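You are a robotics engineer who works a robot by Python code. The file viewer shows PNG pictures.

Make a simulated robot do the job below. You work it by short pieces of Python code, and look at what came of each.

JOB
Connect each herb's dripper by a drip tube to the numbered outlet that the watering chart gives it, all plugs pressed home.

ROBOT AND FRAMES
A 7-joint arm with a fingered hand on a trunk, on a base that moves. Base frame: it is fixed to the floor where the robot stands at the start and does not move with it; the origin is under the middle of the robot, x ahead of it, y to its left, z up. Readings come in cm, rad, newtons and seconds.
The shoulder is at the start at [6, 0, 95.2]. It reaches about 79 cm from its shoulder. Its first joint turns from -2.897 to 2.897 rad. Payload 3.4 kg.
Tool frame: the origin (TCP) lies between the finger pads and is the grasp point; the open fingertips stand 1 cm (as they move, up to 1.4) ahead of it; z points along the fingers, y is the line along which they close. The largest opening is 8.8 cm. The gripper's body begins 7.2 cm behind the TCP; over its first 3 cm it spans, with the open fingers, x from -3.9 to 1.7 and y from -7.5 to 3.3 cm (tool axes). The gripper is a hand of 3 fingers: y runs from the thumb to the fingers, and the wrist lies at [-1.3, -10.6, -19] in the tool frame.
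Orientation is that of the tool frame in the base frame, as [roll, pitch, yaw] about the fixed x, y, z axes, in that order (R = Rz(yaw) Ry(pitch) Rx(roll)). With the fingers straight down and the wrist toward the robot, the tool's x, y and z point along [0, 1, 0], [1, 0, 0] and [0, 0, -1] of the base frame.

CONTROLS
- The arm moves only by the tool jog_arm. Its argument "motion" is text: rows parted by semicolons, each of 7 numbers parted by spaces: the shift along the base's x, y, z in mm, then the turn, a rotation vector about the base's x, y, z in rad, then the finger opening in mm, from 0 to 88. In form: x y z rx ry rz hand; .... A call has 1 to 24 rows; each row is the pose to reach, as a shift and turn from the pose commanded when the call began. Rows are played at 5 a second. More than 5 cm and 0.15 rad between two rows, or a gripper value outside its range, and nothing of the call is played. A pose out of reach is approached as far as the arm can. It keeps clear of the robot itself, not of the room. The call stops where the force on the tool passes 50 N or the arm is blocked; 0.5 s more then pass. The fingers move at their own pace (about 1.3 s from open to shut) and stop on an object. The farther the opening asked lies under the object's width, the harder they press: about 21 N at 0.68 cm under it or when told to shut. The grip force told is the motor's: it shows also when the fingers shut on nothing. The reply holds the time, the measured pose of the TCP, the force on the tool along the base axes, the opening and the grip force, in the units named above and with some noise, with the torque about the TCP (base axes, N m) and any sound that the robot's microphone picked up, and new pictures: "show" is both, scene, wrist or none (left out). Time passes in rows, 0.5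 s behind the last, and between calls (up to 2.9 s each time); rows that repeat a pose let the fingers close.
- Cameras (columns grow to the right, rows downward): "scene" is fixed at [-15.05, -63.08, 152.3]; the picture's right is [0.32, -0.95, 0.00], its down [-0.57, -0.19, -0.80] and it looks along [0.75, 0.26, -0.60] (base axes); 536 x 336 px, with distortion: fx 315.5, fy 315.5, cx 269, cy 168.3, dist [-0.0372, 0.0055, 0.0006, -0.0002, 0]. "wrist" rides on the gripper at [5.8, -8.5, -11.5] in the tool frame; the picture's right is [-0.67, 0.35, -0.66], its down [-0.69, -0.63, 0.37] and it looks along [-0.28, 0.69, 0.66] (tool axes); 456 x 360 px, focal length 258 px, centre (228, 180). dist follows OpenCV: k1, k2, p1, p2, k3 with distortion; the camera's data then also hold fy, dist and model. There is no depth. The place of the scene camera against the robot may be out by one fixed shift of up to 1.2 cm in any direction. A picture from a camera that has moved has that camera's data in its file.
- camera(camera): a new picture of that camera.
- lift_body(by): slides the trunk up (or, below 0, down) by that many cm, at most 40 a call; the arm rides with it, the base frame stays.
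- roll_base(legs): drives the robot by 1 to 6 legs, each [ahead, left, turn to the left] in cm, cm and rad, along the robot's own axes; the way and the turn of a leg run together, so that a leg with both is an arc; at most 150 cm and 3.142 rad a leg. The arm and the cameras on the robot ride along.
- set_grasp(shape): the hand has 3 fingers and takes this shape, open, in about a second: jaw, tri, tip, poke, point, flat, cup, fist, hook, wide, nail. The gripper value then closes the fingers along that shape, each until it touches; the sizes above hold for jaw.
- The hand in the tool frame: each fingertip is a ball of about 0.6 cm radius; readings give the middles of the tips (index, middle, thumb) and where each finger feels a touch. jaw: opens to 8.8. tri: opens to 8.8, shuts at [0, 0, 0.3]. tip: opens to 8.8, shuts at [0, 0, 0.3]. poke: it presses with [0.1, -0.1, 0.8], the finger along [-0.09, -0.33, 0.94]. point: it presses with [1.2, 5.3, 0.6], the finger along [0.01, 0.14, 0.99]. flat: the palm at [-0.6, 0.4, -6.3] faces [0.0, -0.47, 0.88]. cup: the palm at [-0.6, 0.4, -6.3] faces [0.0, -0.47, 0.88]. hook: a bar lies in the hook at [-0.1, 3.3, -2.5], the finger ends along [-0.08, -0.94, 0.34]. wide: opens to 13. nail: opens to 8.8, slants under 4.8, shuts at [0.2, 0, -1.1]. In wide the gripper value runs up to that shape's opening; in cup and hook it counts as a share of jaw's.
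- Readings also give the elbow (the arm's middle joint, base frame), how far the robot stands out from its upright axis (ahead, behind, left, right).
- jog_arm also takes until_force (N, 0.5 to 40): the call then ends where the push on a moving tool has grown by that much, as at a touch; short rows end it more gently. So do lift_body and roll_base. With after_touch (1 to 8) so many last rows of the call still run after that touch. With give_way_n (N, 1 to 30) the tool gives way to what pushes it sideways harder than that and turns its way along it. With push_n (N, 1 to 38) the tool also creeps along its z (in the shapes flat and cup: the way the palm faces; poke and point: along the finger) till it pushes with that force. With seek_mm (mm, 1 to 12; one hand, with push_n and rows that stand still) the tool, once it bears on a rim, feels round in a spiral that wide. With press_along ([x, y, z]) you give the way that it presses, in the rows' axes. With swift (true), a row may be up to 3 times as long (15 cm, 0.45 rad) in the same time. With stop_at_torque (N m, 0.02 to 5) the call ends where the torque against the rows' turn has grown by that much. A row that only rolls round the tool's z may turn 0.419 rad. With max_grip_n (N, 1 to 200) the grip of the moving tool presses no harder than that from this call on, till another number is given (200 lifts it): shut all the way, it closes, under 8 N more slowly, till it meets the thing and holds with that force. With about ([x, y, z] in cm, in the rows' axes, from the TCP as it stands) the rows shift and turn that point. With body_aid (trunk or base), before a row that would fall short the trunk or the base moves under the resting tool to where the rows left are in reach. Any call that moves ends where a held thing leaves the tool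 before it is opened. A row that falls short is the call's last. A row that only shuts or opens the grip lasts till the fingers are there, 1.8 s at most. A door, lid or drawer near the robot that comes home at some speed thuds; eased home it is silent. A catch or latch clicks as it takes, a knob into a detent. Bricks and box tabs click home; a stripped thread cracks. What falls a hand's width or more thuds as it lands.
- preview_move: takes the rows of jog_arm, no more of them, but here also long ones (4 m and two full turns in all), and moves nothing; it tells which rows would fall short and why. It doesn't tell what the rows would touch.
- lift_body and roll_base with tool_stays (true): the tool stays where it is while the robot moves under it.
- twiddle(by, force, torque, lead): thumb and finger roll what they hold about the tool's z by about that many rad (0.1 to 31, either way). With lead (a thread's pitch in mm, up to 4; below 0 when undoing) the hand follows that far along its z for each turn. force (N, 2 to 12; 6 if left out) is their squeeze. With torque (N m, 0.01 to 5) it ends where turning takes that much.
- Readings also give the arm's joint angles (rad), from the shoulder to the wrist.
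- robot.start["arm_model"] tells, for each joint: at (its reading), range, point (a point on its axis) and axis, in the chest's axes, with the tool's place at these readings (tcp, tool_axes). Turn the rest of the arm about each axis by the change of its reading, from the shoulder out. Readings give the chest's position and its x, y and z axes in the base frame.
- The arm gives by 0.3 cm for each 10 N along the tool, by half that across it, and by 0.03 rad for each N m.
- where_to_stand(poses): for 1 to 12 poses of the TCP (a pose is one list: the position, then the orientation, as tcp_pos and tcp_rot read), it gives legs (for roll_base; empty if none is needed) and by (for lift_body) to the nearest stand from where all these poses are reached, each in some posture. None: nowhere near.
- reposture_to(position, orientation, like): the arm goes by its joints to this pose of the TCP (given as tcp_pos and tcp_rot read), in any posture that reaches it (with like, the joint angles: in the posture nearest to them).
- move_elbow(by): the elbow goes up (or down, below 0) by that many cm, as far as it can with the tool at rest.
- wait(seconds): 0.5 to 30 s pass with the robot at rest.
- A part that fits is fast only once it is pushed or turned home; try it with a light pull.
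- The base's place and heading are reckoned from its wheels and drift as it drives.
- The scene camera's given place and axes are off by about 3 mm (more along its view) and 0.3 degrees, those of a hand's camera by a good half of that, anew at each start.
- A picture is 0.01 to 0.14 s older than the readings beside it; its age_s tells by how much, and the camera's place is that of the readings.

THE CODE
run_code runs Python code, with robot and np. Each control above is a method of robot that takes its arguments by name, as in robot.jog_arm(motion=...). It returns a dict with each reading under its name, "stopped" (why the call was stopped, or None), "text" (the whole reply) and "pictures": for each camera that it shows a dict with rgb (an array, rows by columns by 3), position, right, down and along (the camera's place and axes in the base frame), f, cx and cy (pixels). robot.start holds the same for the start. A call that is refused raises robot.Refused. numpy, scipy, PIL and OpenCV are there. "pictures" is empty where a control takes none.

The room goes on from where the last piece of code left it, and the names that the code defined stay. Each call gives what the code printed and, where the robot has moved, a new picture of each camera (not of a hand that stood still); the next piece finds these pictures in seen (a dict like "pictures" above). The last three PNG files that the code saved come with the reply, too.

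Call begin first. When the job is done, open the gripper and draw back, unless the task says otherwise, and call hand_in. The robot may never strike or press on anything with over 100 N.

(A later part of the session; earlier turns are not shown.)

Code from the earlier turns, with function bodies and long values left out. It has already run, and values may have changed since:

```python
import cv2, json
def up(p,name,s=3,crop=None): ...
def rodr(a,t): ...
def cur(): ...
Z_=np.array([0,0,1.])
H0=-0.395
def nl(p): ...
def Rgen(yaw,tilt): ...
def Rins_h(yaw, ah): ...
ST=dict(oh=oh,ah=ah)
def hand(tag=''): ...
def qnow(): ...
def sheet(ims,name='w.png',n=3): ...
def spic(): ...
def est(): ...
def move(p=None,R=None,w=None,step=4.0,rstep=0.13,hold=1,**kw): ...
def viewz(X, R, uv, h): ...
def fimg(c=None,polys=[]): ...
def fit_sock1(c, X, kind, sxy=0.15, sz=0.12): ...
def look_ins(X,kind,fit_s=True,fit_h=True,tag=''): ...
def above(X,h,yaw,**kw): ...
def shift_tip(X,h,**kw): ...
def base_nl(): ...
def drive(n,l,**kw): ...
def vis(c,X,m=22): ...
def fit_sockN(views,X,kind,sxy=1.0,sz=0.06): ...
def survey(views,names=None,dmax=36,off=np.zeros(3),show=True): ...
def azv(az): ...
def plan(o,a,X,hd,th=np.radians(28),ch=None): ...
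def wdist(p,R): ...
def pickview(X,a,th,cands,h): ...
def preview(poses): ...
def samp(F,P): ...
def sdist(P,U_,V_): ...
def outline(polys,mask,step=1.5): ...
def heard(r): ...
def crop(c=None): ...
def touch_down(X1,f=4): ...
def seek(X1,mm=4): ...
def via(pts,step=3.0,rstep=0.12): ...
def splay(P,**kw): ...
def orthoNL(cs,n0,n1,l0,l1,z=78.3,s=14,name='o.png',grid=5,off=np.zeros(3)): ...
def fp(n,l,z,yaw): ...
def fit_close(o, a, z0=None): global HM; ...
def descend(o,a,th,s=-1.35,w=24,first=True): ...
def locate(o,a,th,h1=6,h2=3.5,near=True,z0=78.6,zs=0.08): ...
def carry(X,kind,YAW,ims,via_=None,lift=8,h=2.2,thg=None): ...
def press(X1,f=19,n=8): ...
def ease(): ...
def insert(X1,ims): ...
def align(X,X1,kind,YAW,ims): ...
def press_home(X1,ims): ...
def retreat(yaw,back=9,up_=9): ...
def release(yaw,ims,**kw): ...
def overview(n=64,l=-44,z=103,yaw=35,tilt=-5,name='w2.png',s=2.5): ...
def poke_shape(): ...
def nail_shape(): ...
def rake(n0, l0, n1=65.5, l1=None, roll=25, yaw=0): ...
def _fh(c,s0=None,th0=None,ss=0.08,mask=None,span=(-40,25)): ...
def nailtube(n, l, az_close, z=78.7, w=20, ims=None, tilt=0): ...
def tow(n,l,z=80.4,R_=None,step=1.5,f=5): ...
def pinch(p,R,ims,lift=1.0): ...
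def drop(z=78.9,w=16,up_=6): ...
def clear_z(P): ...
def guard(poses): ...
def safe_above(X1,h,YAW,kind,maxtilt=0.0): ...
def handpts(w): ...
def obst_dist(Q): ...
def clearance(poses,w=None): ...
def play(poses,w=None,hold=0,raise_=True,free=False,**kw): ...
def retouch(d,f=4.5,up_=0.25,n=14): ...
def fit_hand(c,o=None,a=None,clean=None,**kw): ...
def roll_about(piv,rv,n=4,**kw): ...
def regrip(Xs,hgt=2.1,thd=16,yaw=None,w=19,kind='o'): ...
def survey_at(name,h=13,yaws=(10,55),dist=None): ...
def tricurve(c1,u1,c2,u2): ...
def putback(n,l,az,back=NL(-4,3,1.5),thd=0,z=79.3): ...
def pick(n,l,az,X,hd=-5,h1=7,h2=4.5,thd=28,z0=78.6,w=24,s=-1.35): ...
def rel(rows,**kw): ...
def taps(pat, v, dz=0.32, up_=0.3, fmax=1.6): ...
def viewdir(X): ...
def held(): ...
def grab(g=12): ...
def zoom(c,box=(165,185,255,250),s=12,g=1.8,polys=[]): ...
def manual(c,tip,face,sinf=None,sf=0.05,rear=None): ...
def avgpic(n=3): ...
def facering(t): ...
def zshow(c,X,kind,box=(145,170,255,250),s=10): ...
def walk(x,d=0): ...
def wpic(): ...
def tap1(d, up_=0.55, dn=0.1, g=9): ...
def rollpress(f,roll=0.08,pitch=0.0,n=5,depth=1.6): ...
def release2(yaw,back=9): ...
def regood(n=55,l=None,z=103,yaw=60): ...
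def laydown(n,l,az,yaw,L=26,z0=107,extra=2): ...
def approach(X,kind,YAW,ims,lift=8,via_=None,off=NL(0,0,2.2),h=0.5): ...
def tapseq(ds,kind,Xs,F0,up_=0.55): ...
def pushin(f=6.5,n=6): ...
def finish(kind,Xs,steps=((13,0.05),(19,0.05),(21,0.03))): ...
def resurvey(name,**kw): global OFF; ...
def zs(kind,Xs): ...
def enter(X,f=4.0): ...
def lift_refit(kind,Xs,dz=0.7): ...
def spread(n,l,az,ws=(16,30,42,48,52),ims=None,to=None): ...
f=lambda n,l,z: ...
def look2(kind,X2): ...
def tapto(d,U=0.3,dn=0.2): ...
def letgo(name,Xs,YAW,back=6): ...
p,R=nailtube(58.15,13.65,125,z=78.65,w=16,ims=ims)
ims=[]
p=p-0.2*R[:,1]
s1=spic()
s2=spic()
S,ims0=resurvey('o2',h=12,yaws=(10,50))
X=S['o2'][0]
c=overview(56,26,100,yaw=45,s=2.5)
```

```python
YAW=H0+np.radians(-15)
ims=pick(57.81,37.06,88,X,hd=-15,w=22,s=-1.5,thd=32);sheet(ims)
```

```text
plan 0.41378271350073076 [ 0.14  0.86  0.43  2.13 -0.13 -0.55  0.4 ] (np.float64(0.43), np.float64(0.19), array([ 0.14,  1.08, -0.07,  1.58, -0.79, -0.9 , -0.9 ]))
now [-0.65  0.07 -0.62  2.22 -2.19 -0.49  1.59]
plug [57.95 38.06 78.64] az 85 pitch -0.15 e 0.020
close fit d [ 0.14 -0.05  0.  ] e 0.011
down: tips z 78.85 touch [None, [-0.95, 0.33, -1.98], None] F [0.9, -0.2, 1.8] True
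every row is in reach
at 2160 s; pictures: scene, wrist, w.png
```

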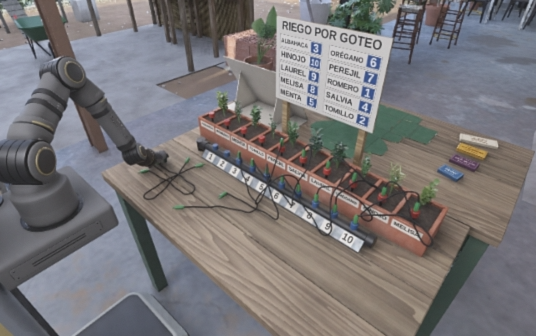

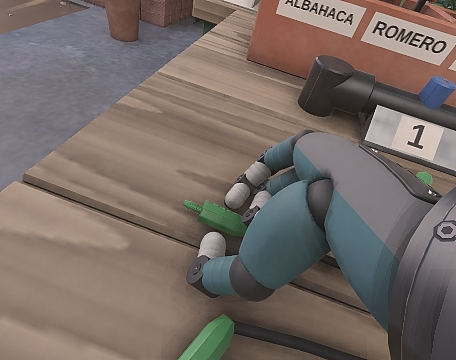

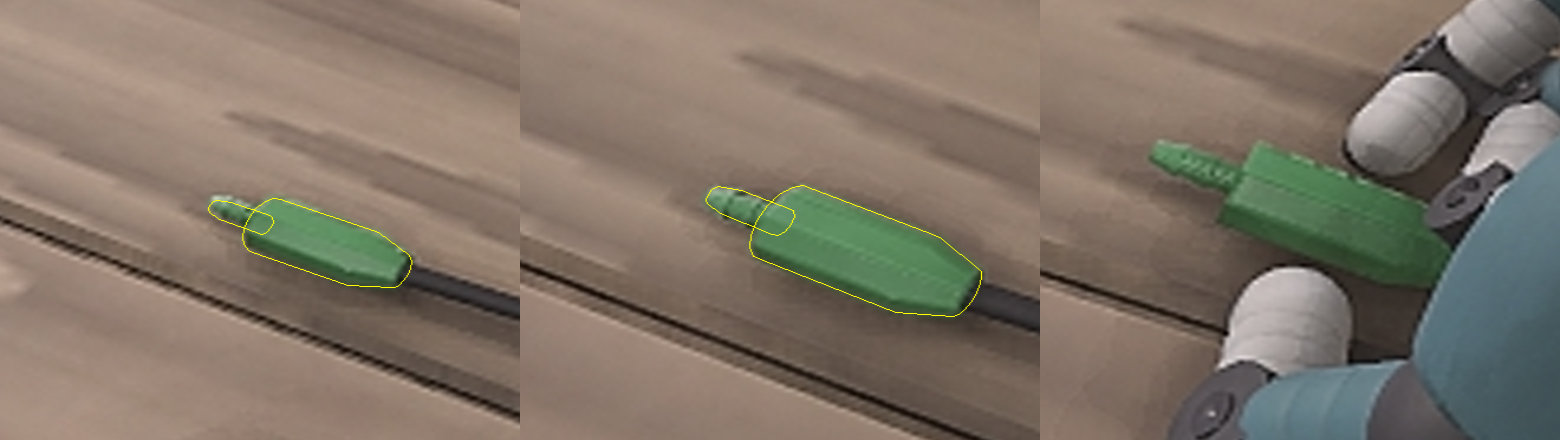

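```python
ims=[grab()];sheet(ims);hand()
```

```text
shut w 0.68 g 4.5 [[0.16, 0.47, -1.02], None, [0.33, -0.8, -1.12]]
lift th 36.9 ay -0.04 e 0.193 off 0.00 s -1.23 w 0.6 g 5.3 tip px [179.79 208.  ]
 z 78.90 w 0.6 g 5.3 tips [[0.48, 0.67, -0.97], [-0.71, -0.18, -4.93], [0.2, -1.18, -1.07]] touch [[0.44, 0.37, -0.97], None, [0.51, -0.79, -1.07]] mF None
at 2164 s; pictures: scene, wrist, w.png
```

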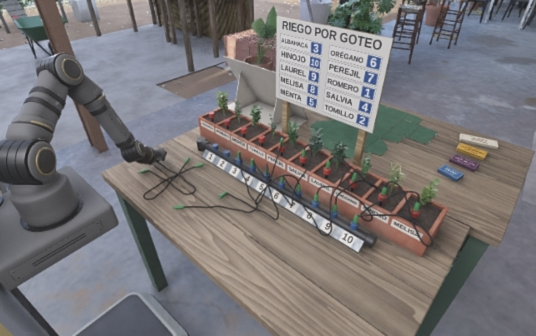

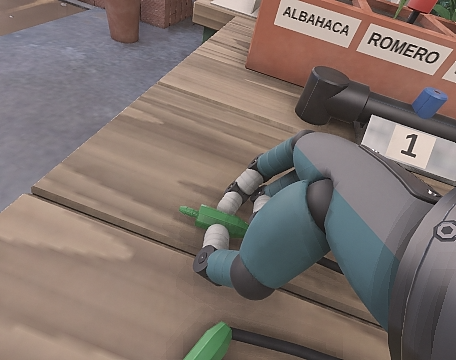

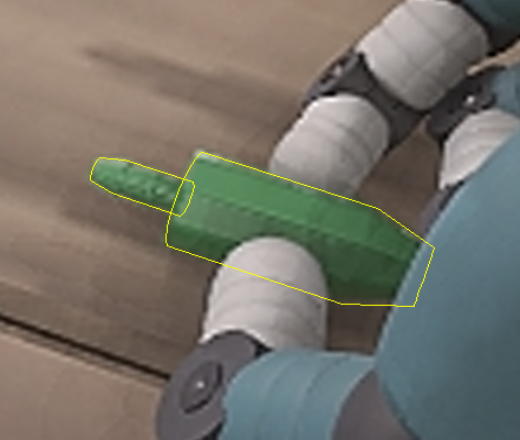

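```python
X2=approach(X,'o',YAW,ims)
v=viewdir(X);u=np.cross(Z_,v);sheet(ims,'w2.png');sheet([zshow(avgpic(2),X2,'o')]);print(nl(wpic()['position']))
```

```text
t2168 th 20.9 ay -0.02 e 0.438 s -1.20| dsock [-0.09  0.17 -0.04] 0.02 | tip-sock [-0.57  0.06  2.29] tilt [-0.25  0.09] w 0.51 g 12.3
 t2171 th 23.3 ay -0.03 e 0.529 s -1.18| dsock [-0.01  0.03 -0.02] 0.01 | tip-sock [ 0.17 -0.16  0.59] tilt [ 0.03 -0.02] w 0.51 g 12.3
 z 86.97 w 0.51 g 12.3 tips [[0.47, 0.74, -1.0], [-0.71, -0.18, -4.93], [0.31, -1.13, -1.24]] touch [[0.37, 0.38, -1.03], None, [0.3, -0.84, -1.1]] mF [-0.12, 0.12, -0.38]
[62.81 10.07 85.72]
at 2173 s; pictures: scene, wrist, w2.png, w.png
```

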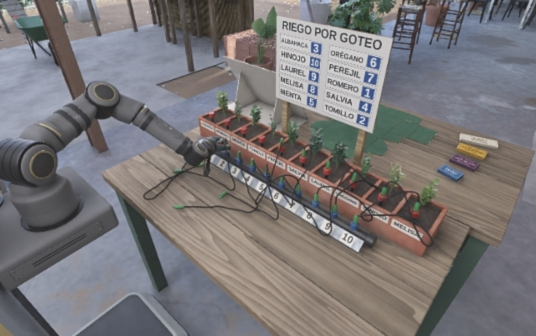

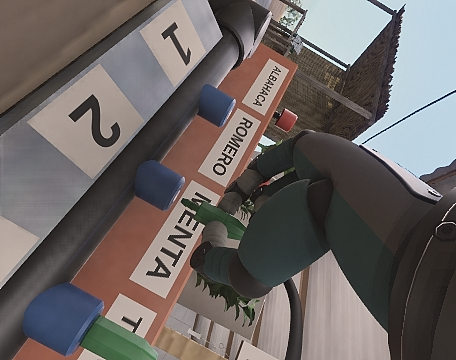

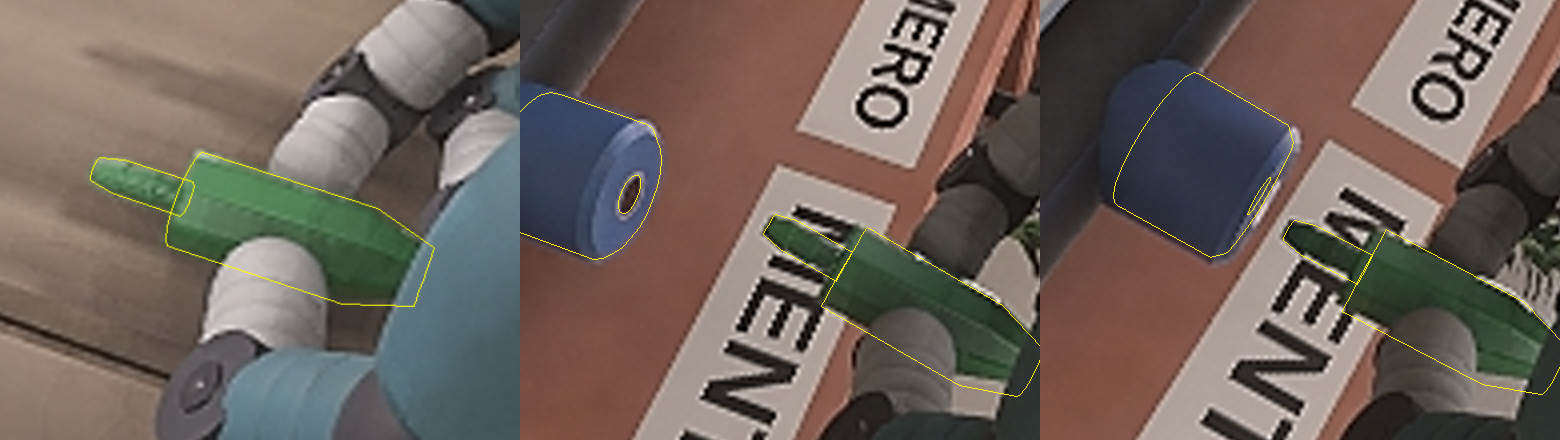

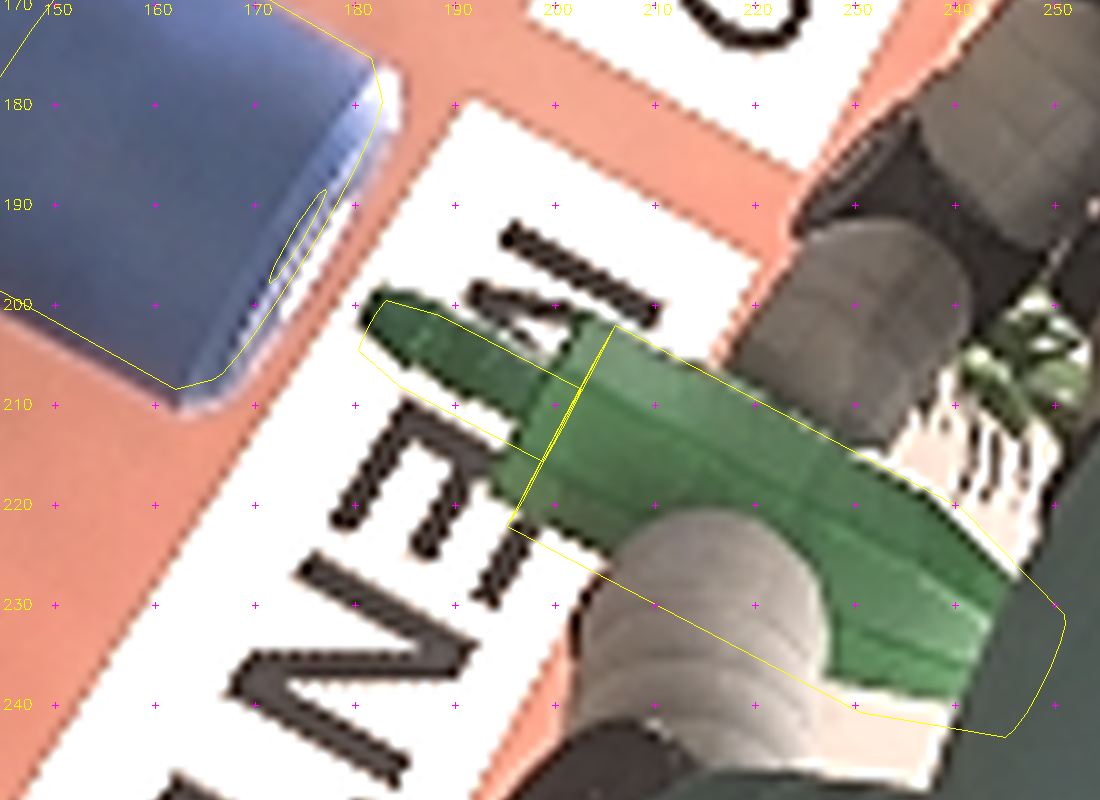

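```python
c=avgpic(2);hand();manual(c,np.array([181.5,200.0]),np.array([198.5,209.3]),0.0)
def above_lean(Xs,h,YAW,lean):
    gp=ST['oh']+1.2*ST['ah'];R=Rins_h(YAW,ST['ah']);R=rodr(R[:,1],lean)@R
    return move(Xs+h*Z_-R@gp,R,step=1.5,rstep=0.06,hold=2)
above_lean(X2,0.5,YAW,0.2);c=avgpic(2);print(nl(c['position']));sheet([zshow(c,X2,'o')])
```

```text
z 86.97 w 0.51 g 12.3 tips [[0.47, 0.74, -1.0], [-0.71, -0.18, -4.93], [0.31, -1.13, -1.24]] touch [[0.37, 0.38, -1.03], None, [0.3, -0.84, -1.1]] mF [-0.12, 0.12, -0.38]
th 23.0 ay -0.03 s 1.32 res [-1.5 -0.7  1.6  0.7  0.1 -0.2 -0.3  0.5 -0.4] tip-X [0.11 0.03 0.44] tilt [ 0.03 -0.02]
[63.1  10.02 88.31]
at 2179 s; pictures: scene, wrist, w.png
```

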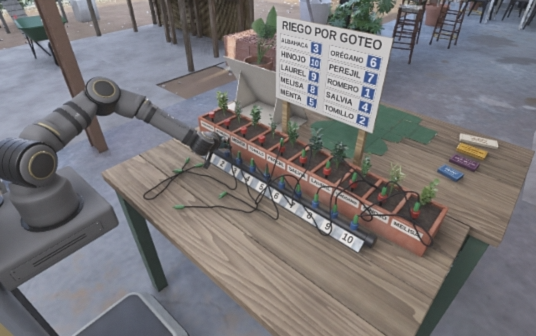

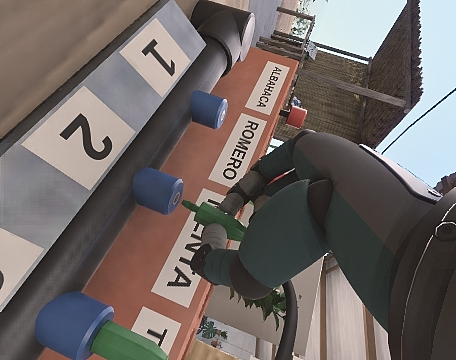

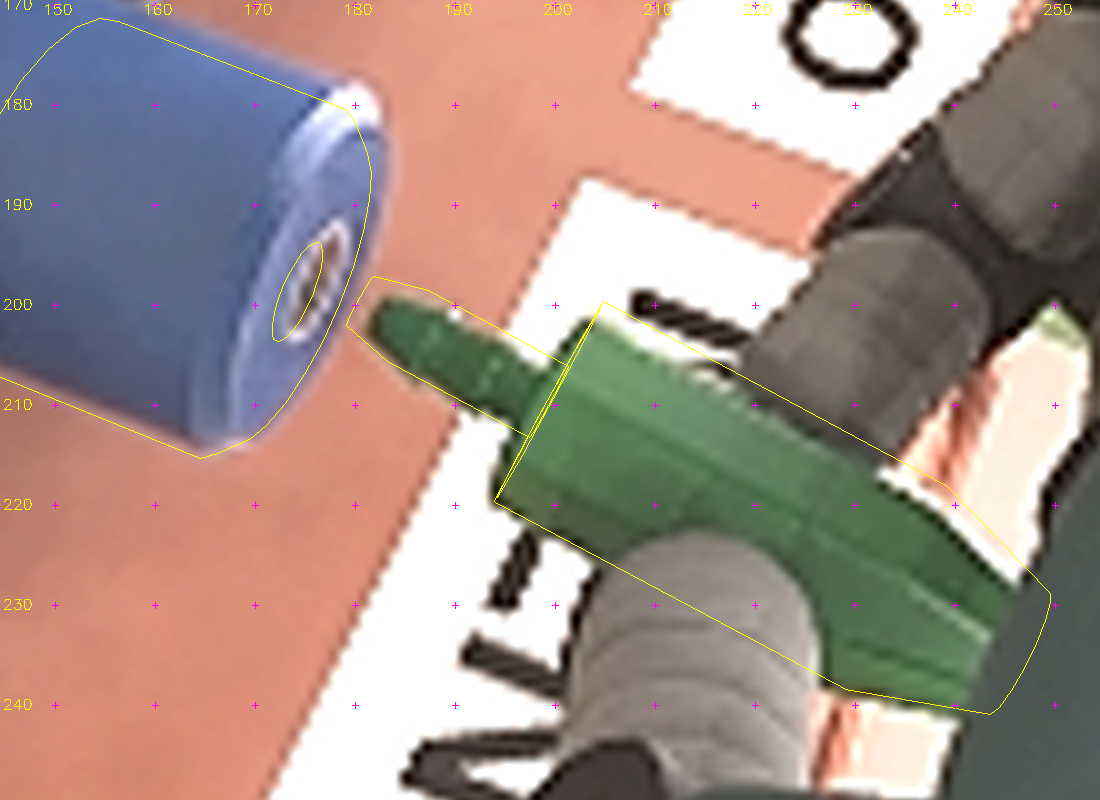

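```python
def down(d=np.zeros(3),n=10,f=1.5):
    p,R=est();P=[(p+d,R)]*2+[(p+d-0.1*(i+1)*Z_,R) for i in range(n)]
    r=play(P,until_force=f,raise_=False);r=rel([0*Z_]*2);F=np.array(r['mean force']);print('dz %.2f F(v,u,z) %.1f %.1f %.1f'%(cur()[0][2]-p[2],F@v,F@u,F[2]));hand()
down(-0.15*v+0.04*u);c=look2('o',X2)
```

```text
dz -0.36 F(v,u,z) 0.1 -0.0 0.5
 z 86.25 w 0.66 g 6.3 tips [[0.32, 0.79, -1.02], [-0.71, -0.18, -4.93], [0.17, -1.21, -1.24]] touch [[0.31, 0.39, -0.91], None, [0.18, -0.78, -1.21]] mF [0.05, -0.05, 0.45]
at 2185 s; pictures: scene, wrist, w.png
```

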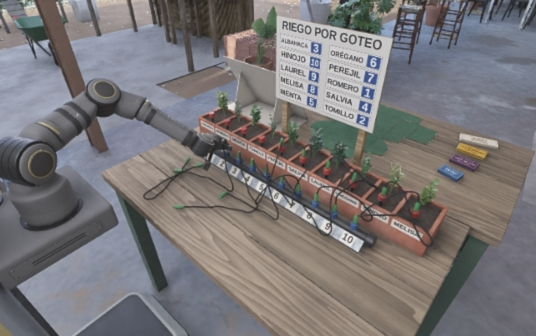

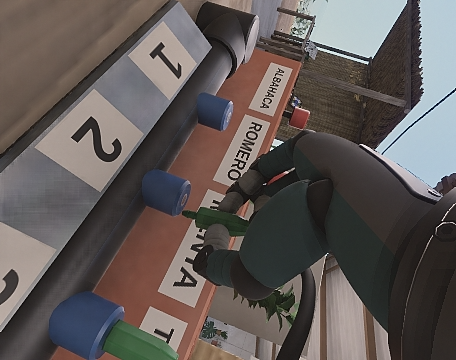

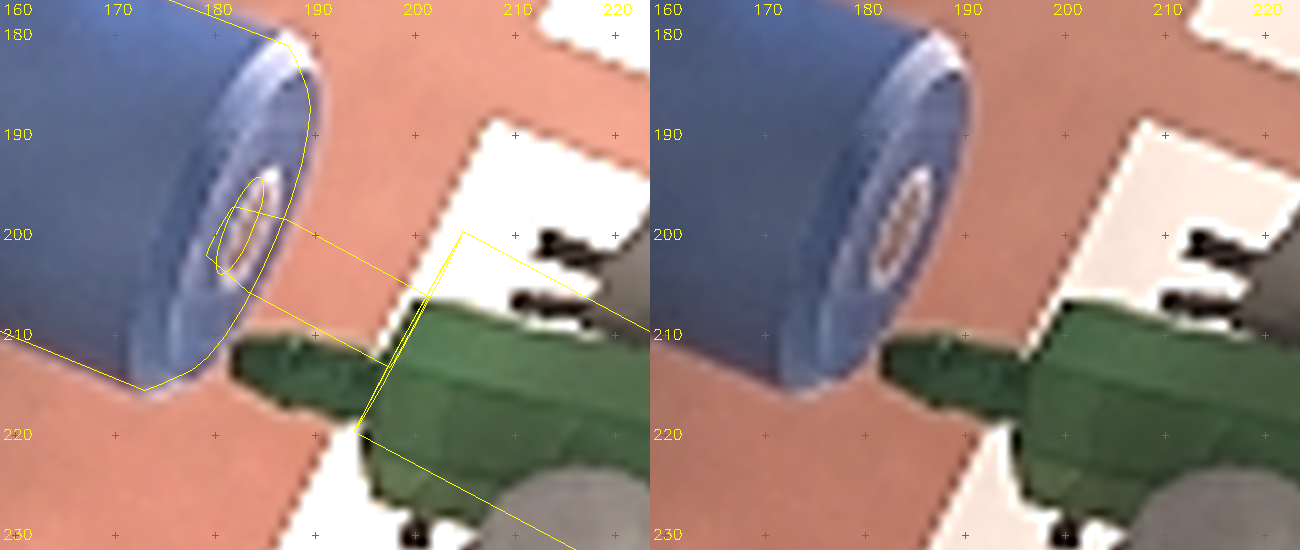

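```python
move(est()[0]+[0,0,1.0],step=0.5,hold=3);hand();c=avgpic(3);sheet([zoom(c,(172,185,255,245),14,1.5)])
```

```text
z 87.25 w 0.66 g 5.9 tips [[0.32, 0.79, -1.02], [-0.71, -0.18, -4.93], [0.17, -1.21, -1.24]] touch [[0.28, 0.44, -1.01], None, [0.25, -0.84, -1.01]] mF [0.11, 0.25, 0.11]
at 2187 s; pictures: scene, wrist, w.png
```

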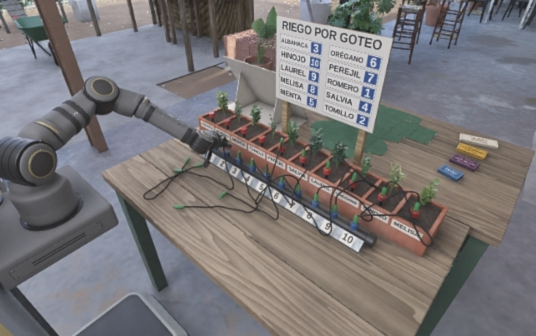

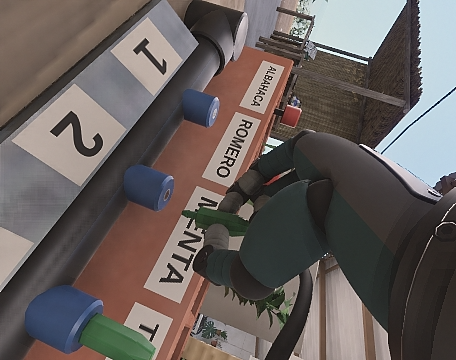

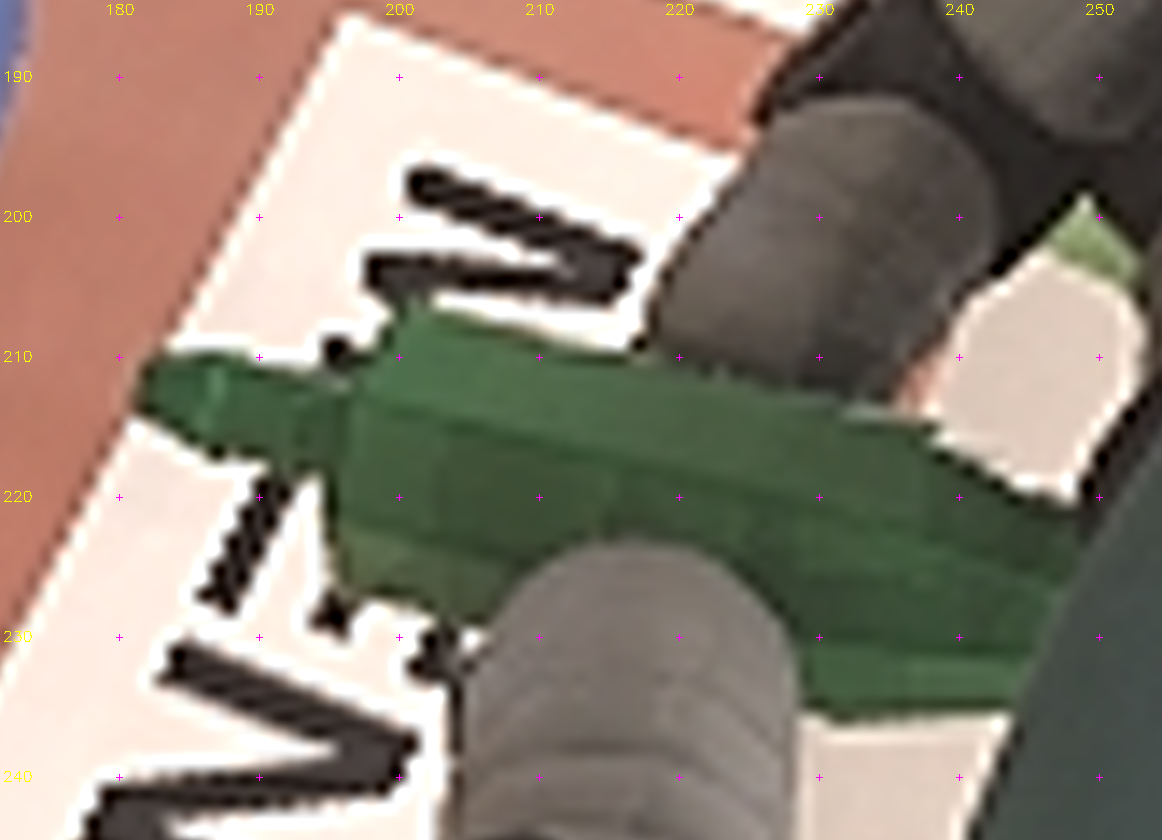

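```python
manual(c,np.array([181.7,212.0]),np.array([198.5,216.3]),-0.35)
above_lean(X2,0.6,YAW,0.0);c=avgpic(2);hand();print(nl(c['position']));sheet([zshow(c,X2,'o',box=(150,175,255,255))])
```

```text
th 49.1 ay -0.00 s 1.40 res [-1.1 -0.1  1.1  0.1  0.1 -0.2 -0.1  0.8 -0.7] tip-X [ 0.86 -0.25  0.96] tilt [ 0.25 -0.05]
 z 86.77 w 0.65 g 5.6 tips [[0.32, 0.79, -1.02], [-0.71, -0.18, -4.93], [0.17, -1.21, -1.24]] touch [[0.42, 0.37, -0.94], None, [0.18, -0.84, -1.23]] mF [-0.1, 0.57, -0.37]
[63.47  9.87 91.8 ]
at 2189 s; pictures: scene, wrist, w.png
```

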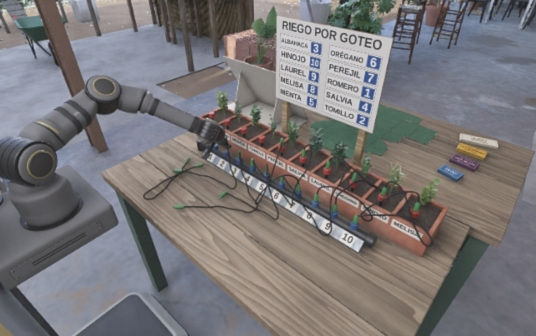

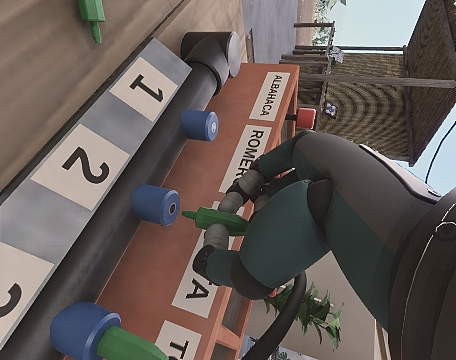

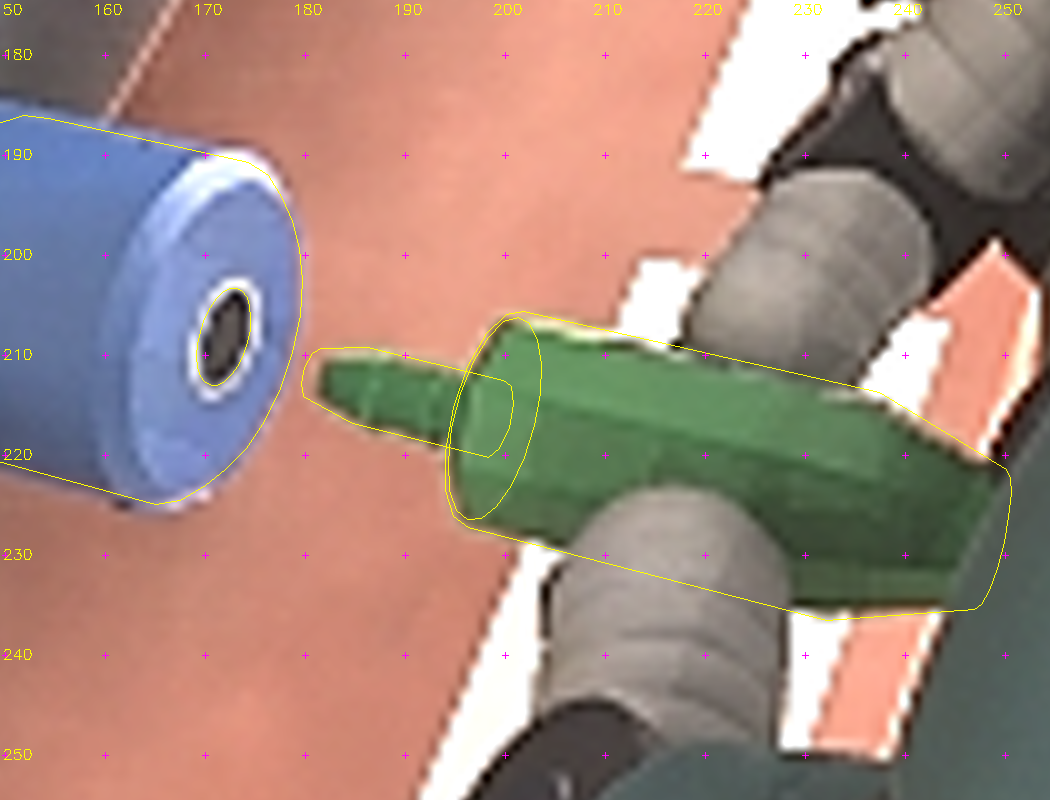

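```python
v=viewdir(X2);u=np.cross(Z_,v);down(-0.28*v+0.10*u,n=11);c=look2('o',X2)
```

```text
dz -0.81 F(v,u,z) 0.1 -0.5 -0.4
 z 85.86 w 0.64 g 6.7 tips [[0.34, 0.75, -0.94], [-0.71, -0.18, -4.93], [0.17, -1.21, -1.24]] touch [[0.35, 0.35, -0.98], None, [0.13, -0.8, -1.05]] mF [0.07, -0.52, -0.38]
at 2193 s; pictures: scene, wrist, w.png
```

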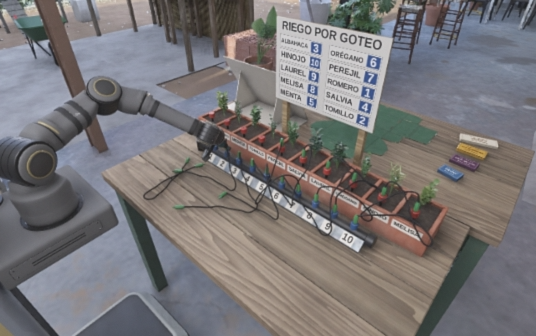

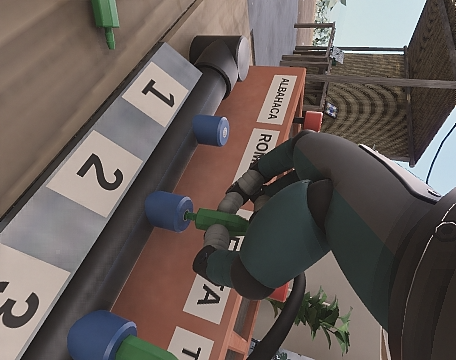

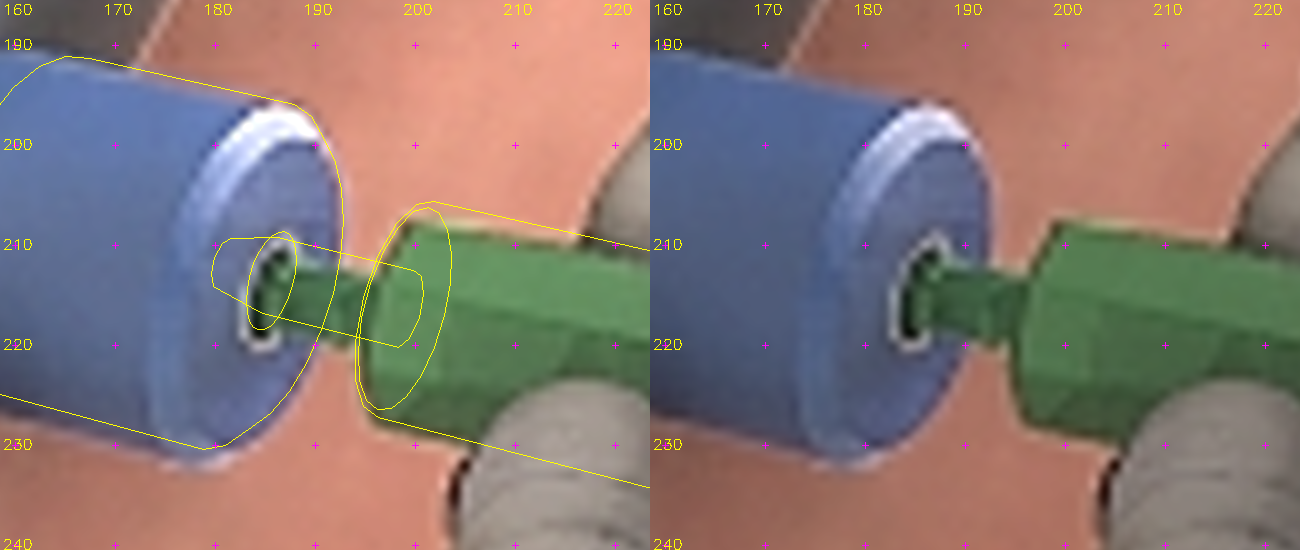

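```python
rel([0*Z_]*2,max_grip_n=13)
ok=rollpress(6,0.03,pitch=0.03,depth=2.2,n=6);c=look2('o',X2)
```

```text
rollpress dz -0.38 F(h,y,z) -0.2 -0.1 4.2 [] None
 z 85.50 w 0.55 g 20.7 tips [[0.3, 0.68, -0.95], [-0.71, -0.19, -4.9], [0.16, -1.17, -1.19]] touch [[0.32, 0.41, -0.7], None, [0.23, -0.82, -0.81]] mF [-0.2, 0.07, 4.2]
at 2195 s; pictures: scene, wrist, w.png
```

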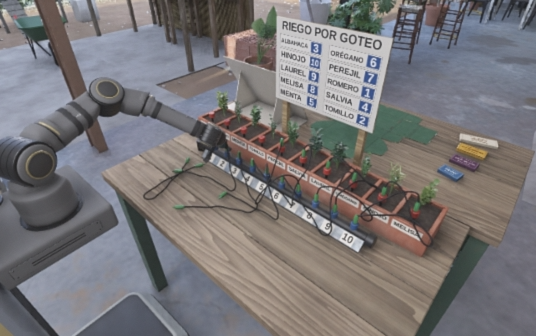

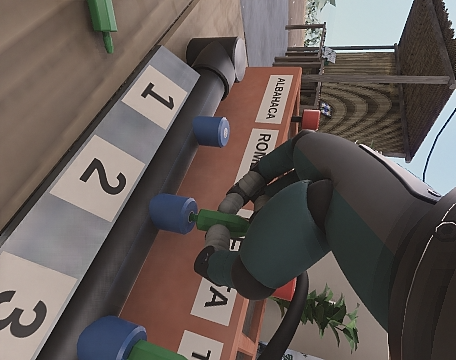

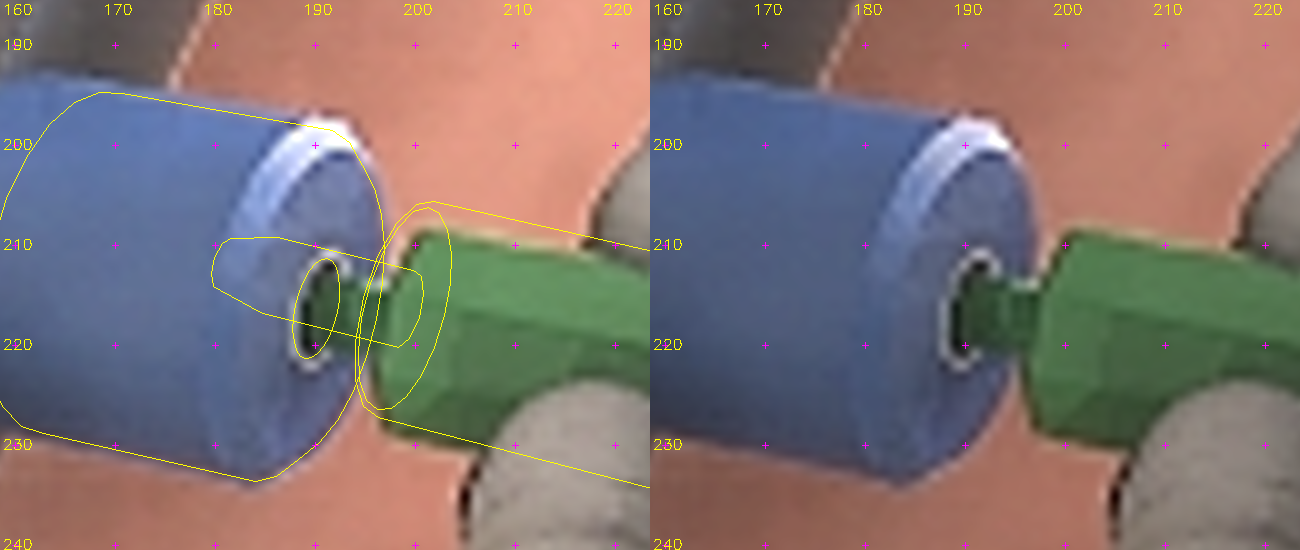

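```python
ok=finish('o',X2,steps=((13,0.02),(19,0.04),(21,0.03)));print(ok);c=look2('o',X2)
```

```text
rollpress dz -0.52 F(h,y,z) 0.7 1.0 8.4 [] None
 z 84.98 w 0.58 g 21.3 tips [[0.3, 0.68, -0.95], [-0.71, -0.19, -4.9], [0.16, -1.17, -1.19]] touch [[0.22, 0.4, -0.66], None, [0.09, -0.81, -0.85]] mF [1.18, 0.36, 8.44]
rollpress dz -0.32 F(h,y,z) -1.0 -0.8 17.2 ['heard: snap'] None
 z 84.65 w 0.64 g 21.4 tips [[0.3, 0.68, -0.95], [-0.71, -0.19, -4.9], [0.0, -1.26, -1.21]] touch [[0.24, 0.36, -0.82], None, [0.08, -0.77, -0.83]] mF [-1.27, -0.01, 17.19]
press: depth 1.38 [-0.01  0.01  0.  ] F [-0.98, -0.49, 18.29] g 21.0  []
True
at 2201 s; pictures: scene, wrist, w.png
```

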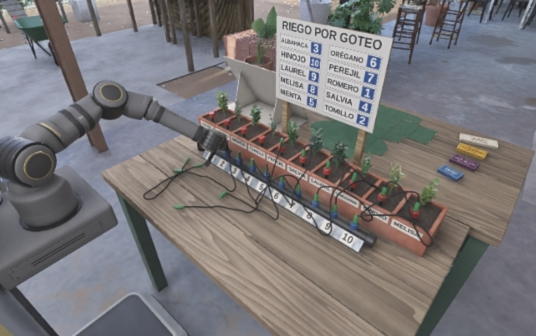

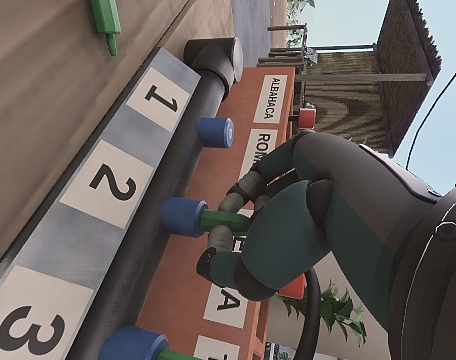

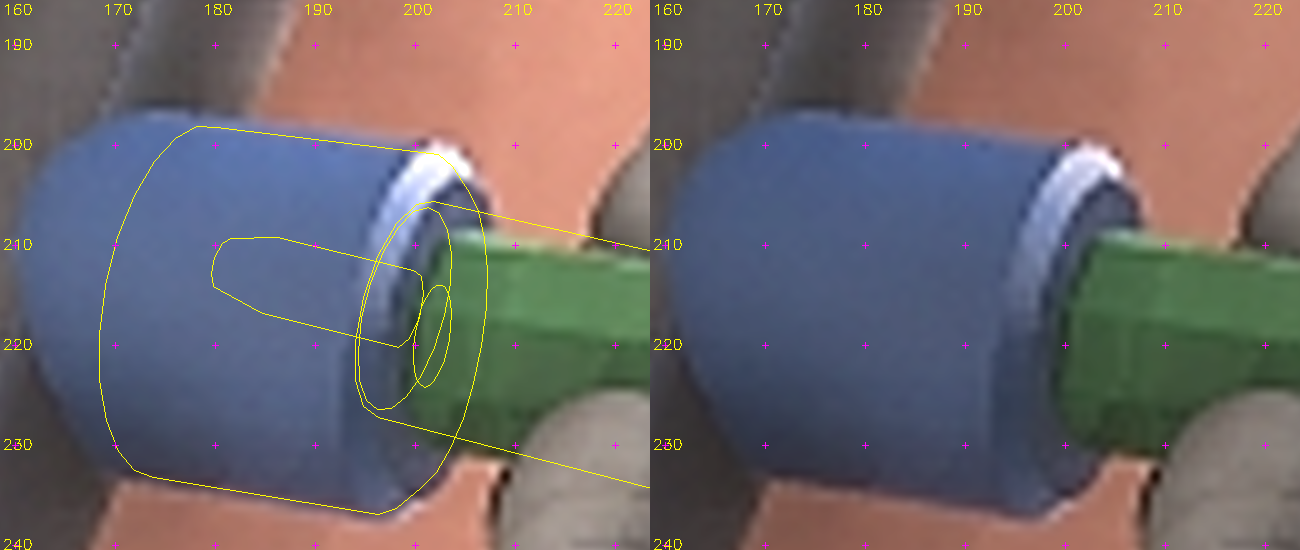

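```python
im=letgo('o2',X2,YAW);move(est()[0]+[0,0,4]);s=spic();up(s,'s.png',4,(110,110,380,270))
c1=overview(58,16,102,yaw=45,s=2.5,name='w2.png');c2=overview(58,-2,102,yaw=40,s=2.5,name='w.png');orthoNL([c1,c2],38,80,-20,48,z=78.3,s=17,name='o.png')
```

```text
open 2.11 [None, [-0.59, 0.27, -2.18], None] [-3.93, -0.1, 4.0] []
retreat F [0.03, 0.66, -0.01] []
[66.77 28.91 78.65] az 37 160 len 4.1
[59.9  25.58 78.65] az 133 312 len 4.2
[67.75 22.56 78.65] az -27 192 len 4.1
[59.87 25.59 78.65] az 139 263 len 3.9
[66.89 28.77 78.65] az 40 137 len 3.9
[67.84 22.39 78.65] az -28 165 len 4.0
[62.04  2.45 78.65] az -174 271 len 4.2
at 2214 s; pictures: scene, wrist, w2.png, w.png, o.png
```

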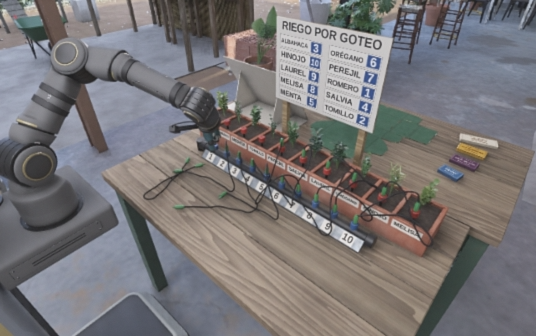

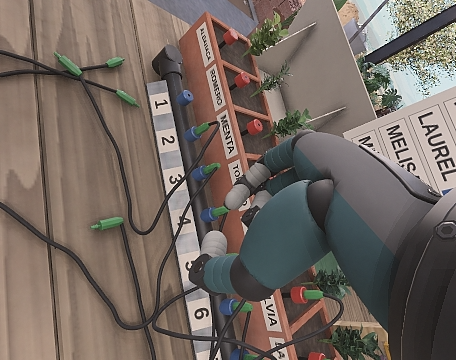

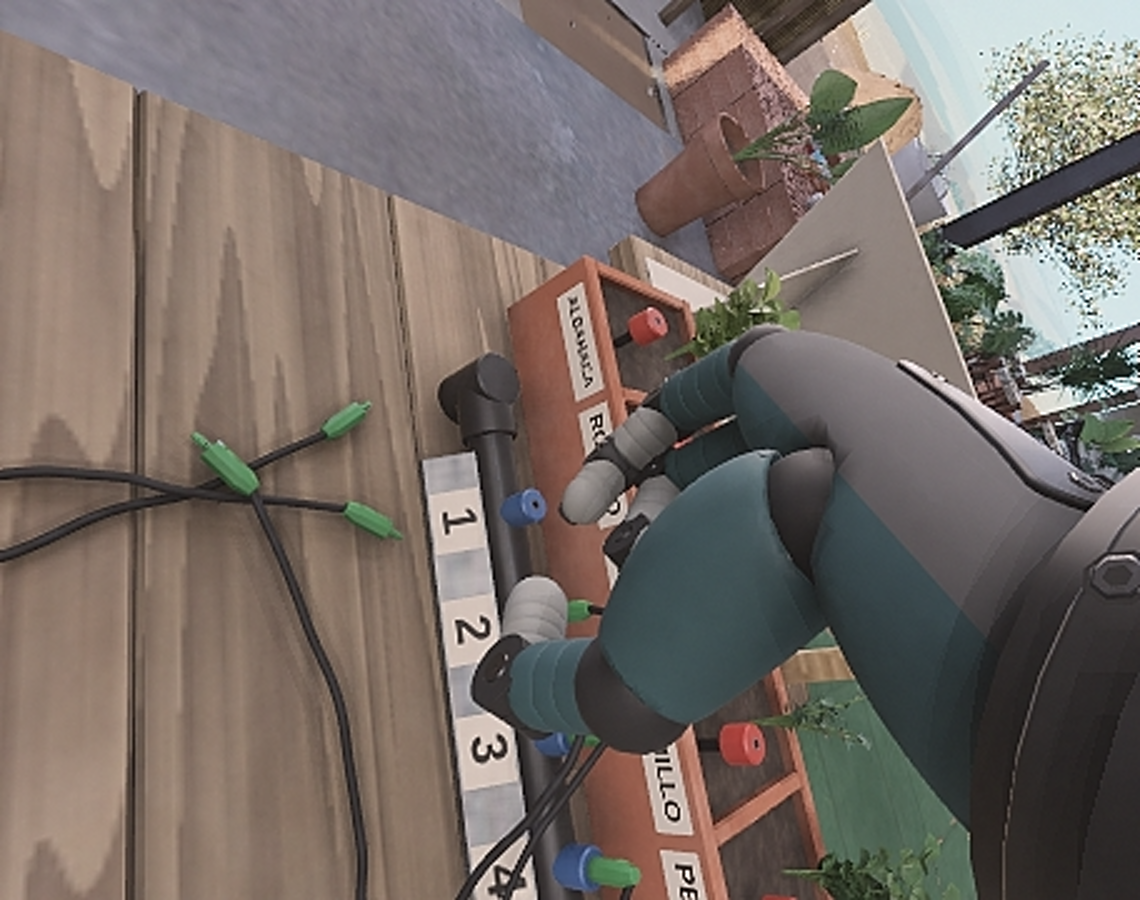

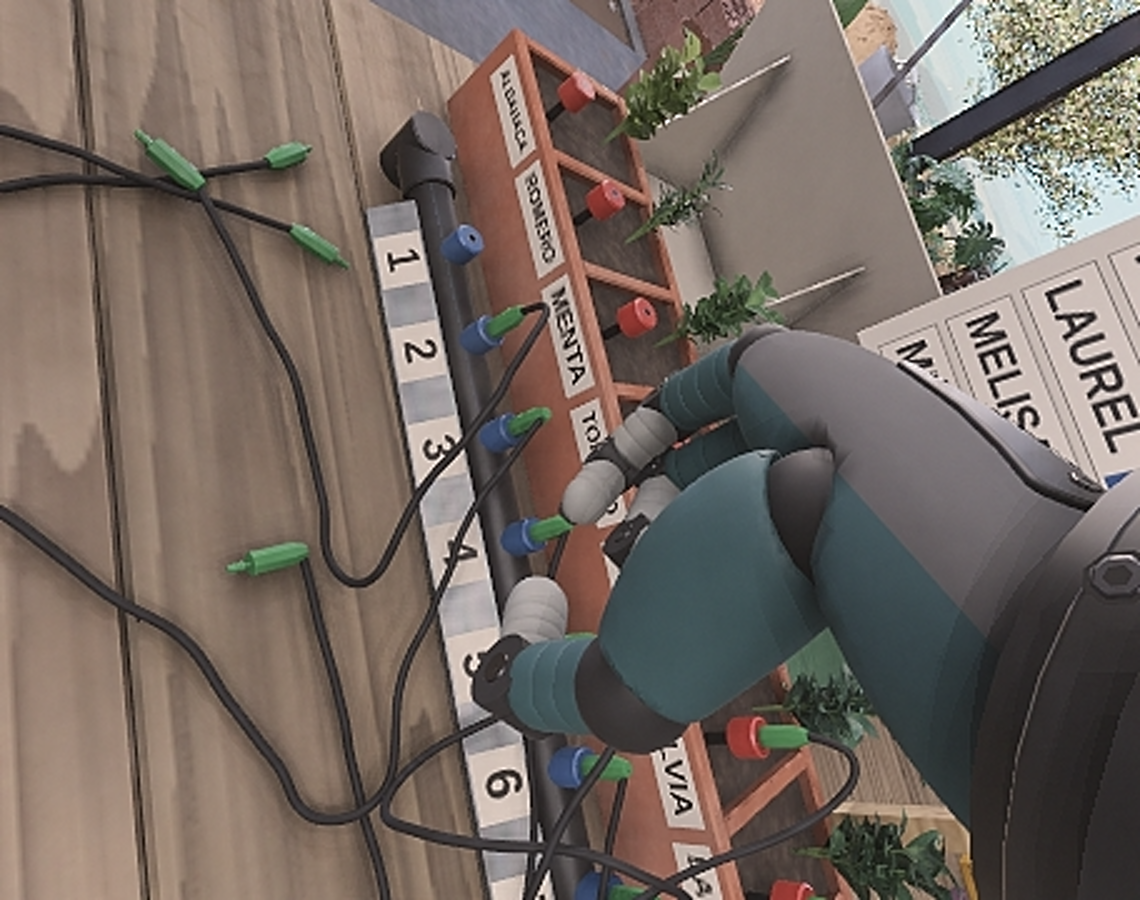

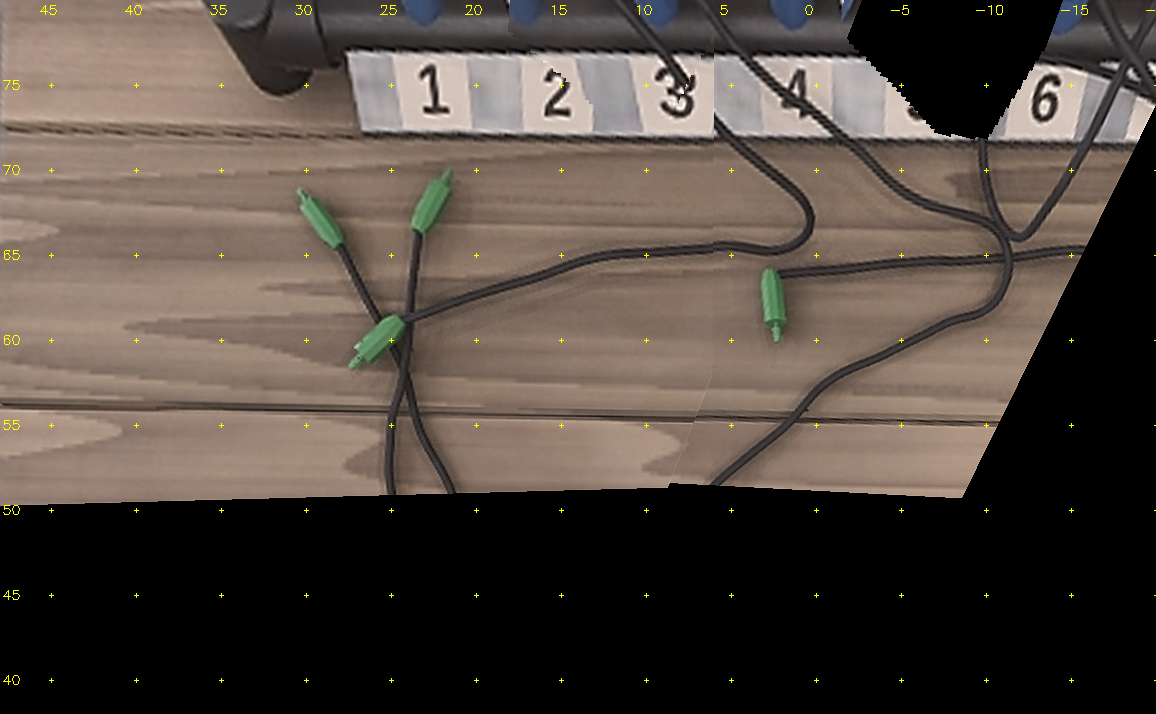

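```python
ims=[];p,R=nailtube(63.0,18.8,17,z=78.65,w=16,ims=ims);print(qnow());sheet(ims)
```

```text
[-0.65  1.12 -0.89  1.87 -1.02 -0.81  1.3 ]
at 2218 s; pictures: scene, wrist, w.png
```

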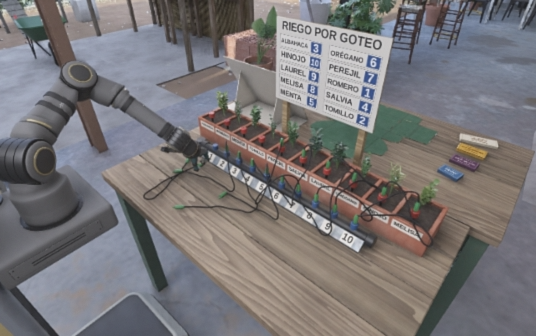

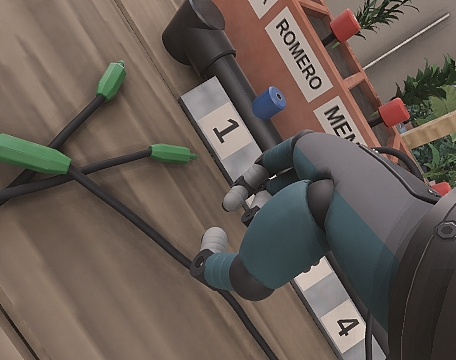

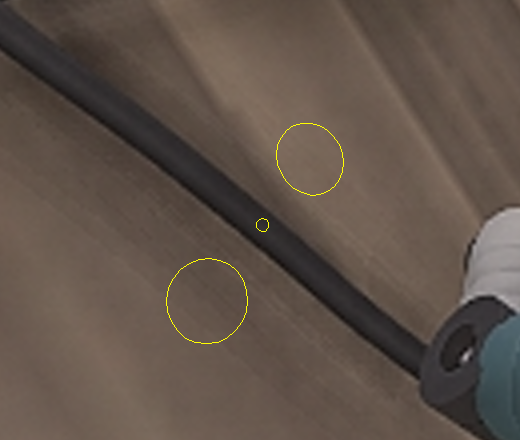

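```python
ims=[];move(p+[0,0,1.5],R);pinch(p,R,ims)
tow(62,17.5,84,step=0.8);ims.append(wpic()['rgb']);tow(57.5,14,81,R_=Rgen(5,0),step=0.8);ims.append(wpic()['rgb']);tow(57.5,9,79.6,step=0.6);ims.append(wpic()['rgb']);sheet(ims[2:])
```

```text
shut z 77.44 w 0.01 g 5.3 tips [[0.42, 0.41, -1.05], [-0.72, -0.32, -4.57], [0.21, -0.85, -1.09]] touch [[0.61, 0.72, -0.39], None, None] mF [0.44, -0.27, 1.75]
lift z 78.48 w 0.01 g 4.9 tips [[0.42, 0.41, -1.05], [-0.77, -0.2, -4.84], [0.21, -0.85, -1.09]] touch None mF None
tow F [0.3, -0.7, 0.4] None
tow F [-0.1, -0.6, -0.5] None
tow F [0.2, 0.2, -0.5] None
at 2232 s; pictures: scene, wrist, w.png
```

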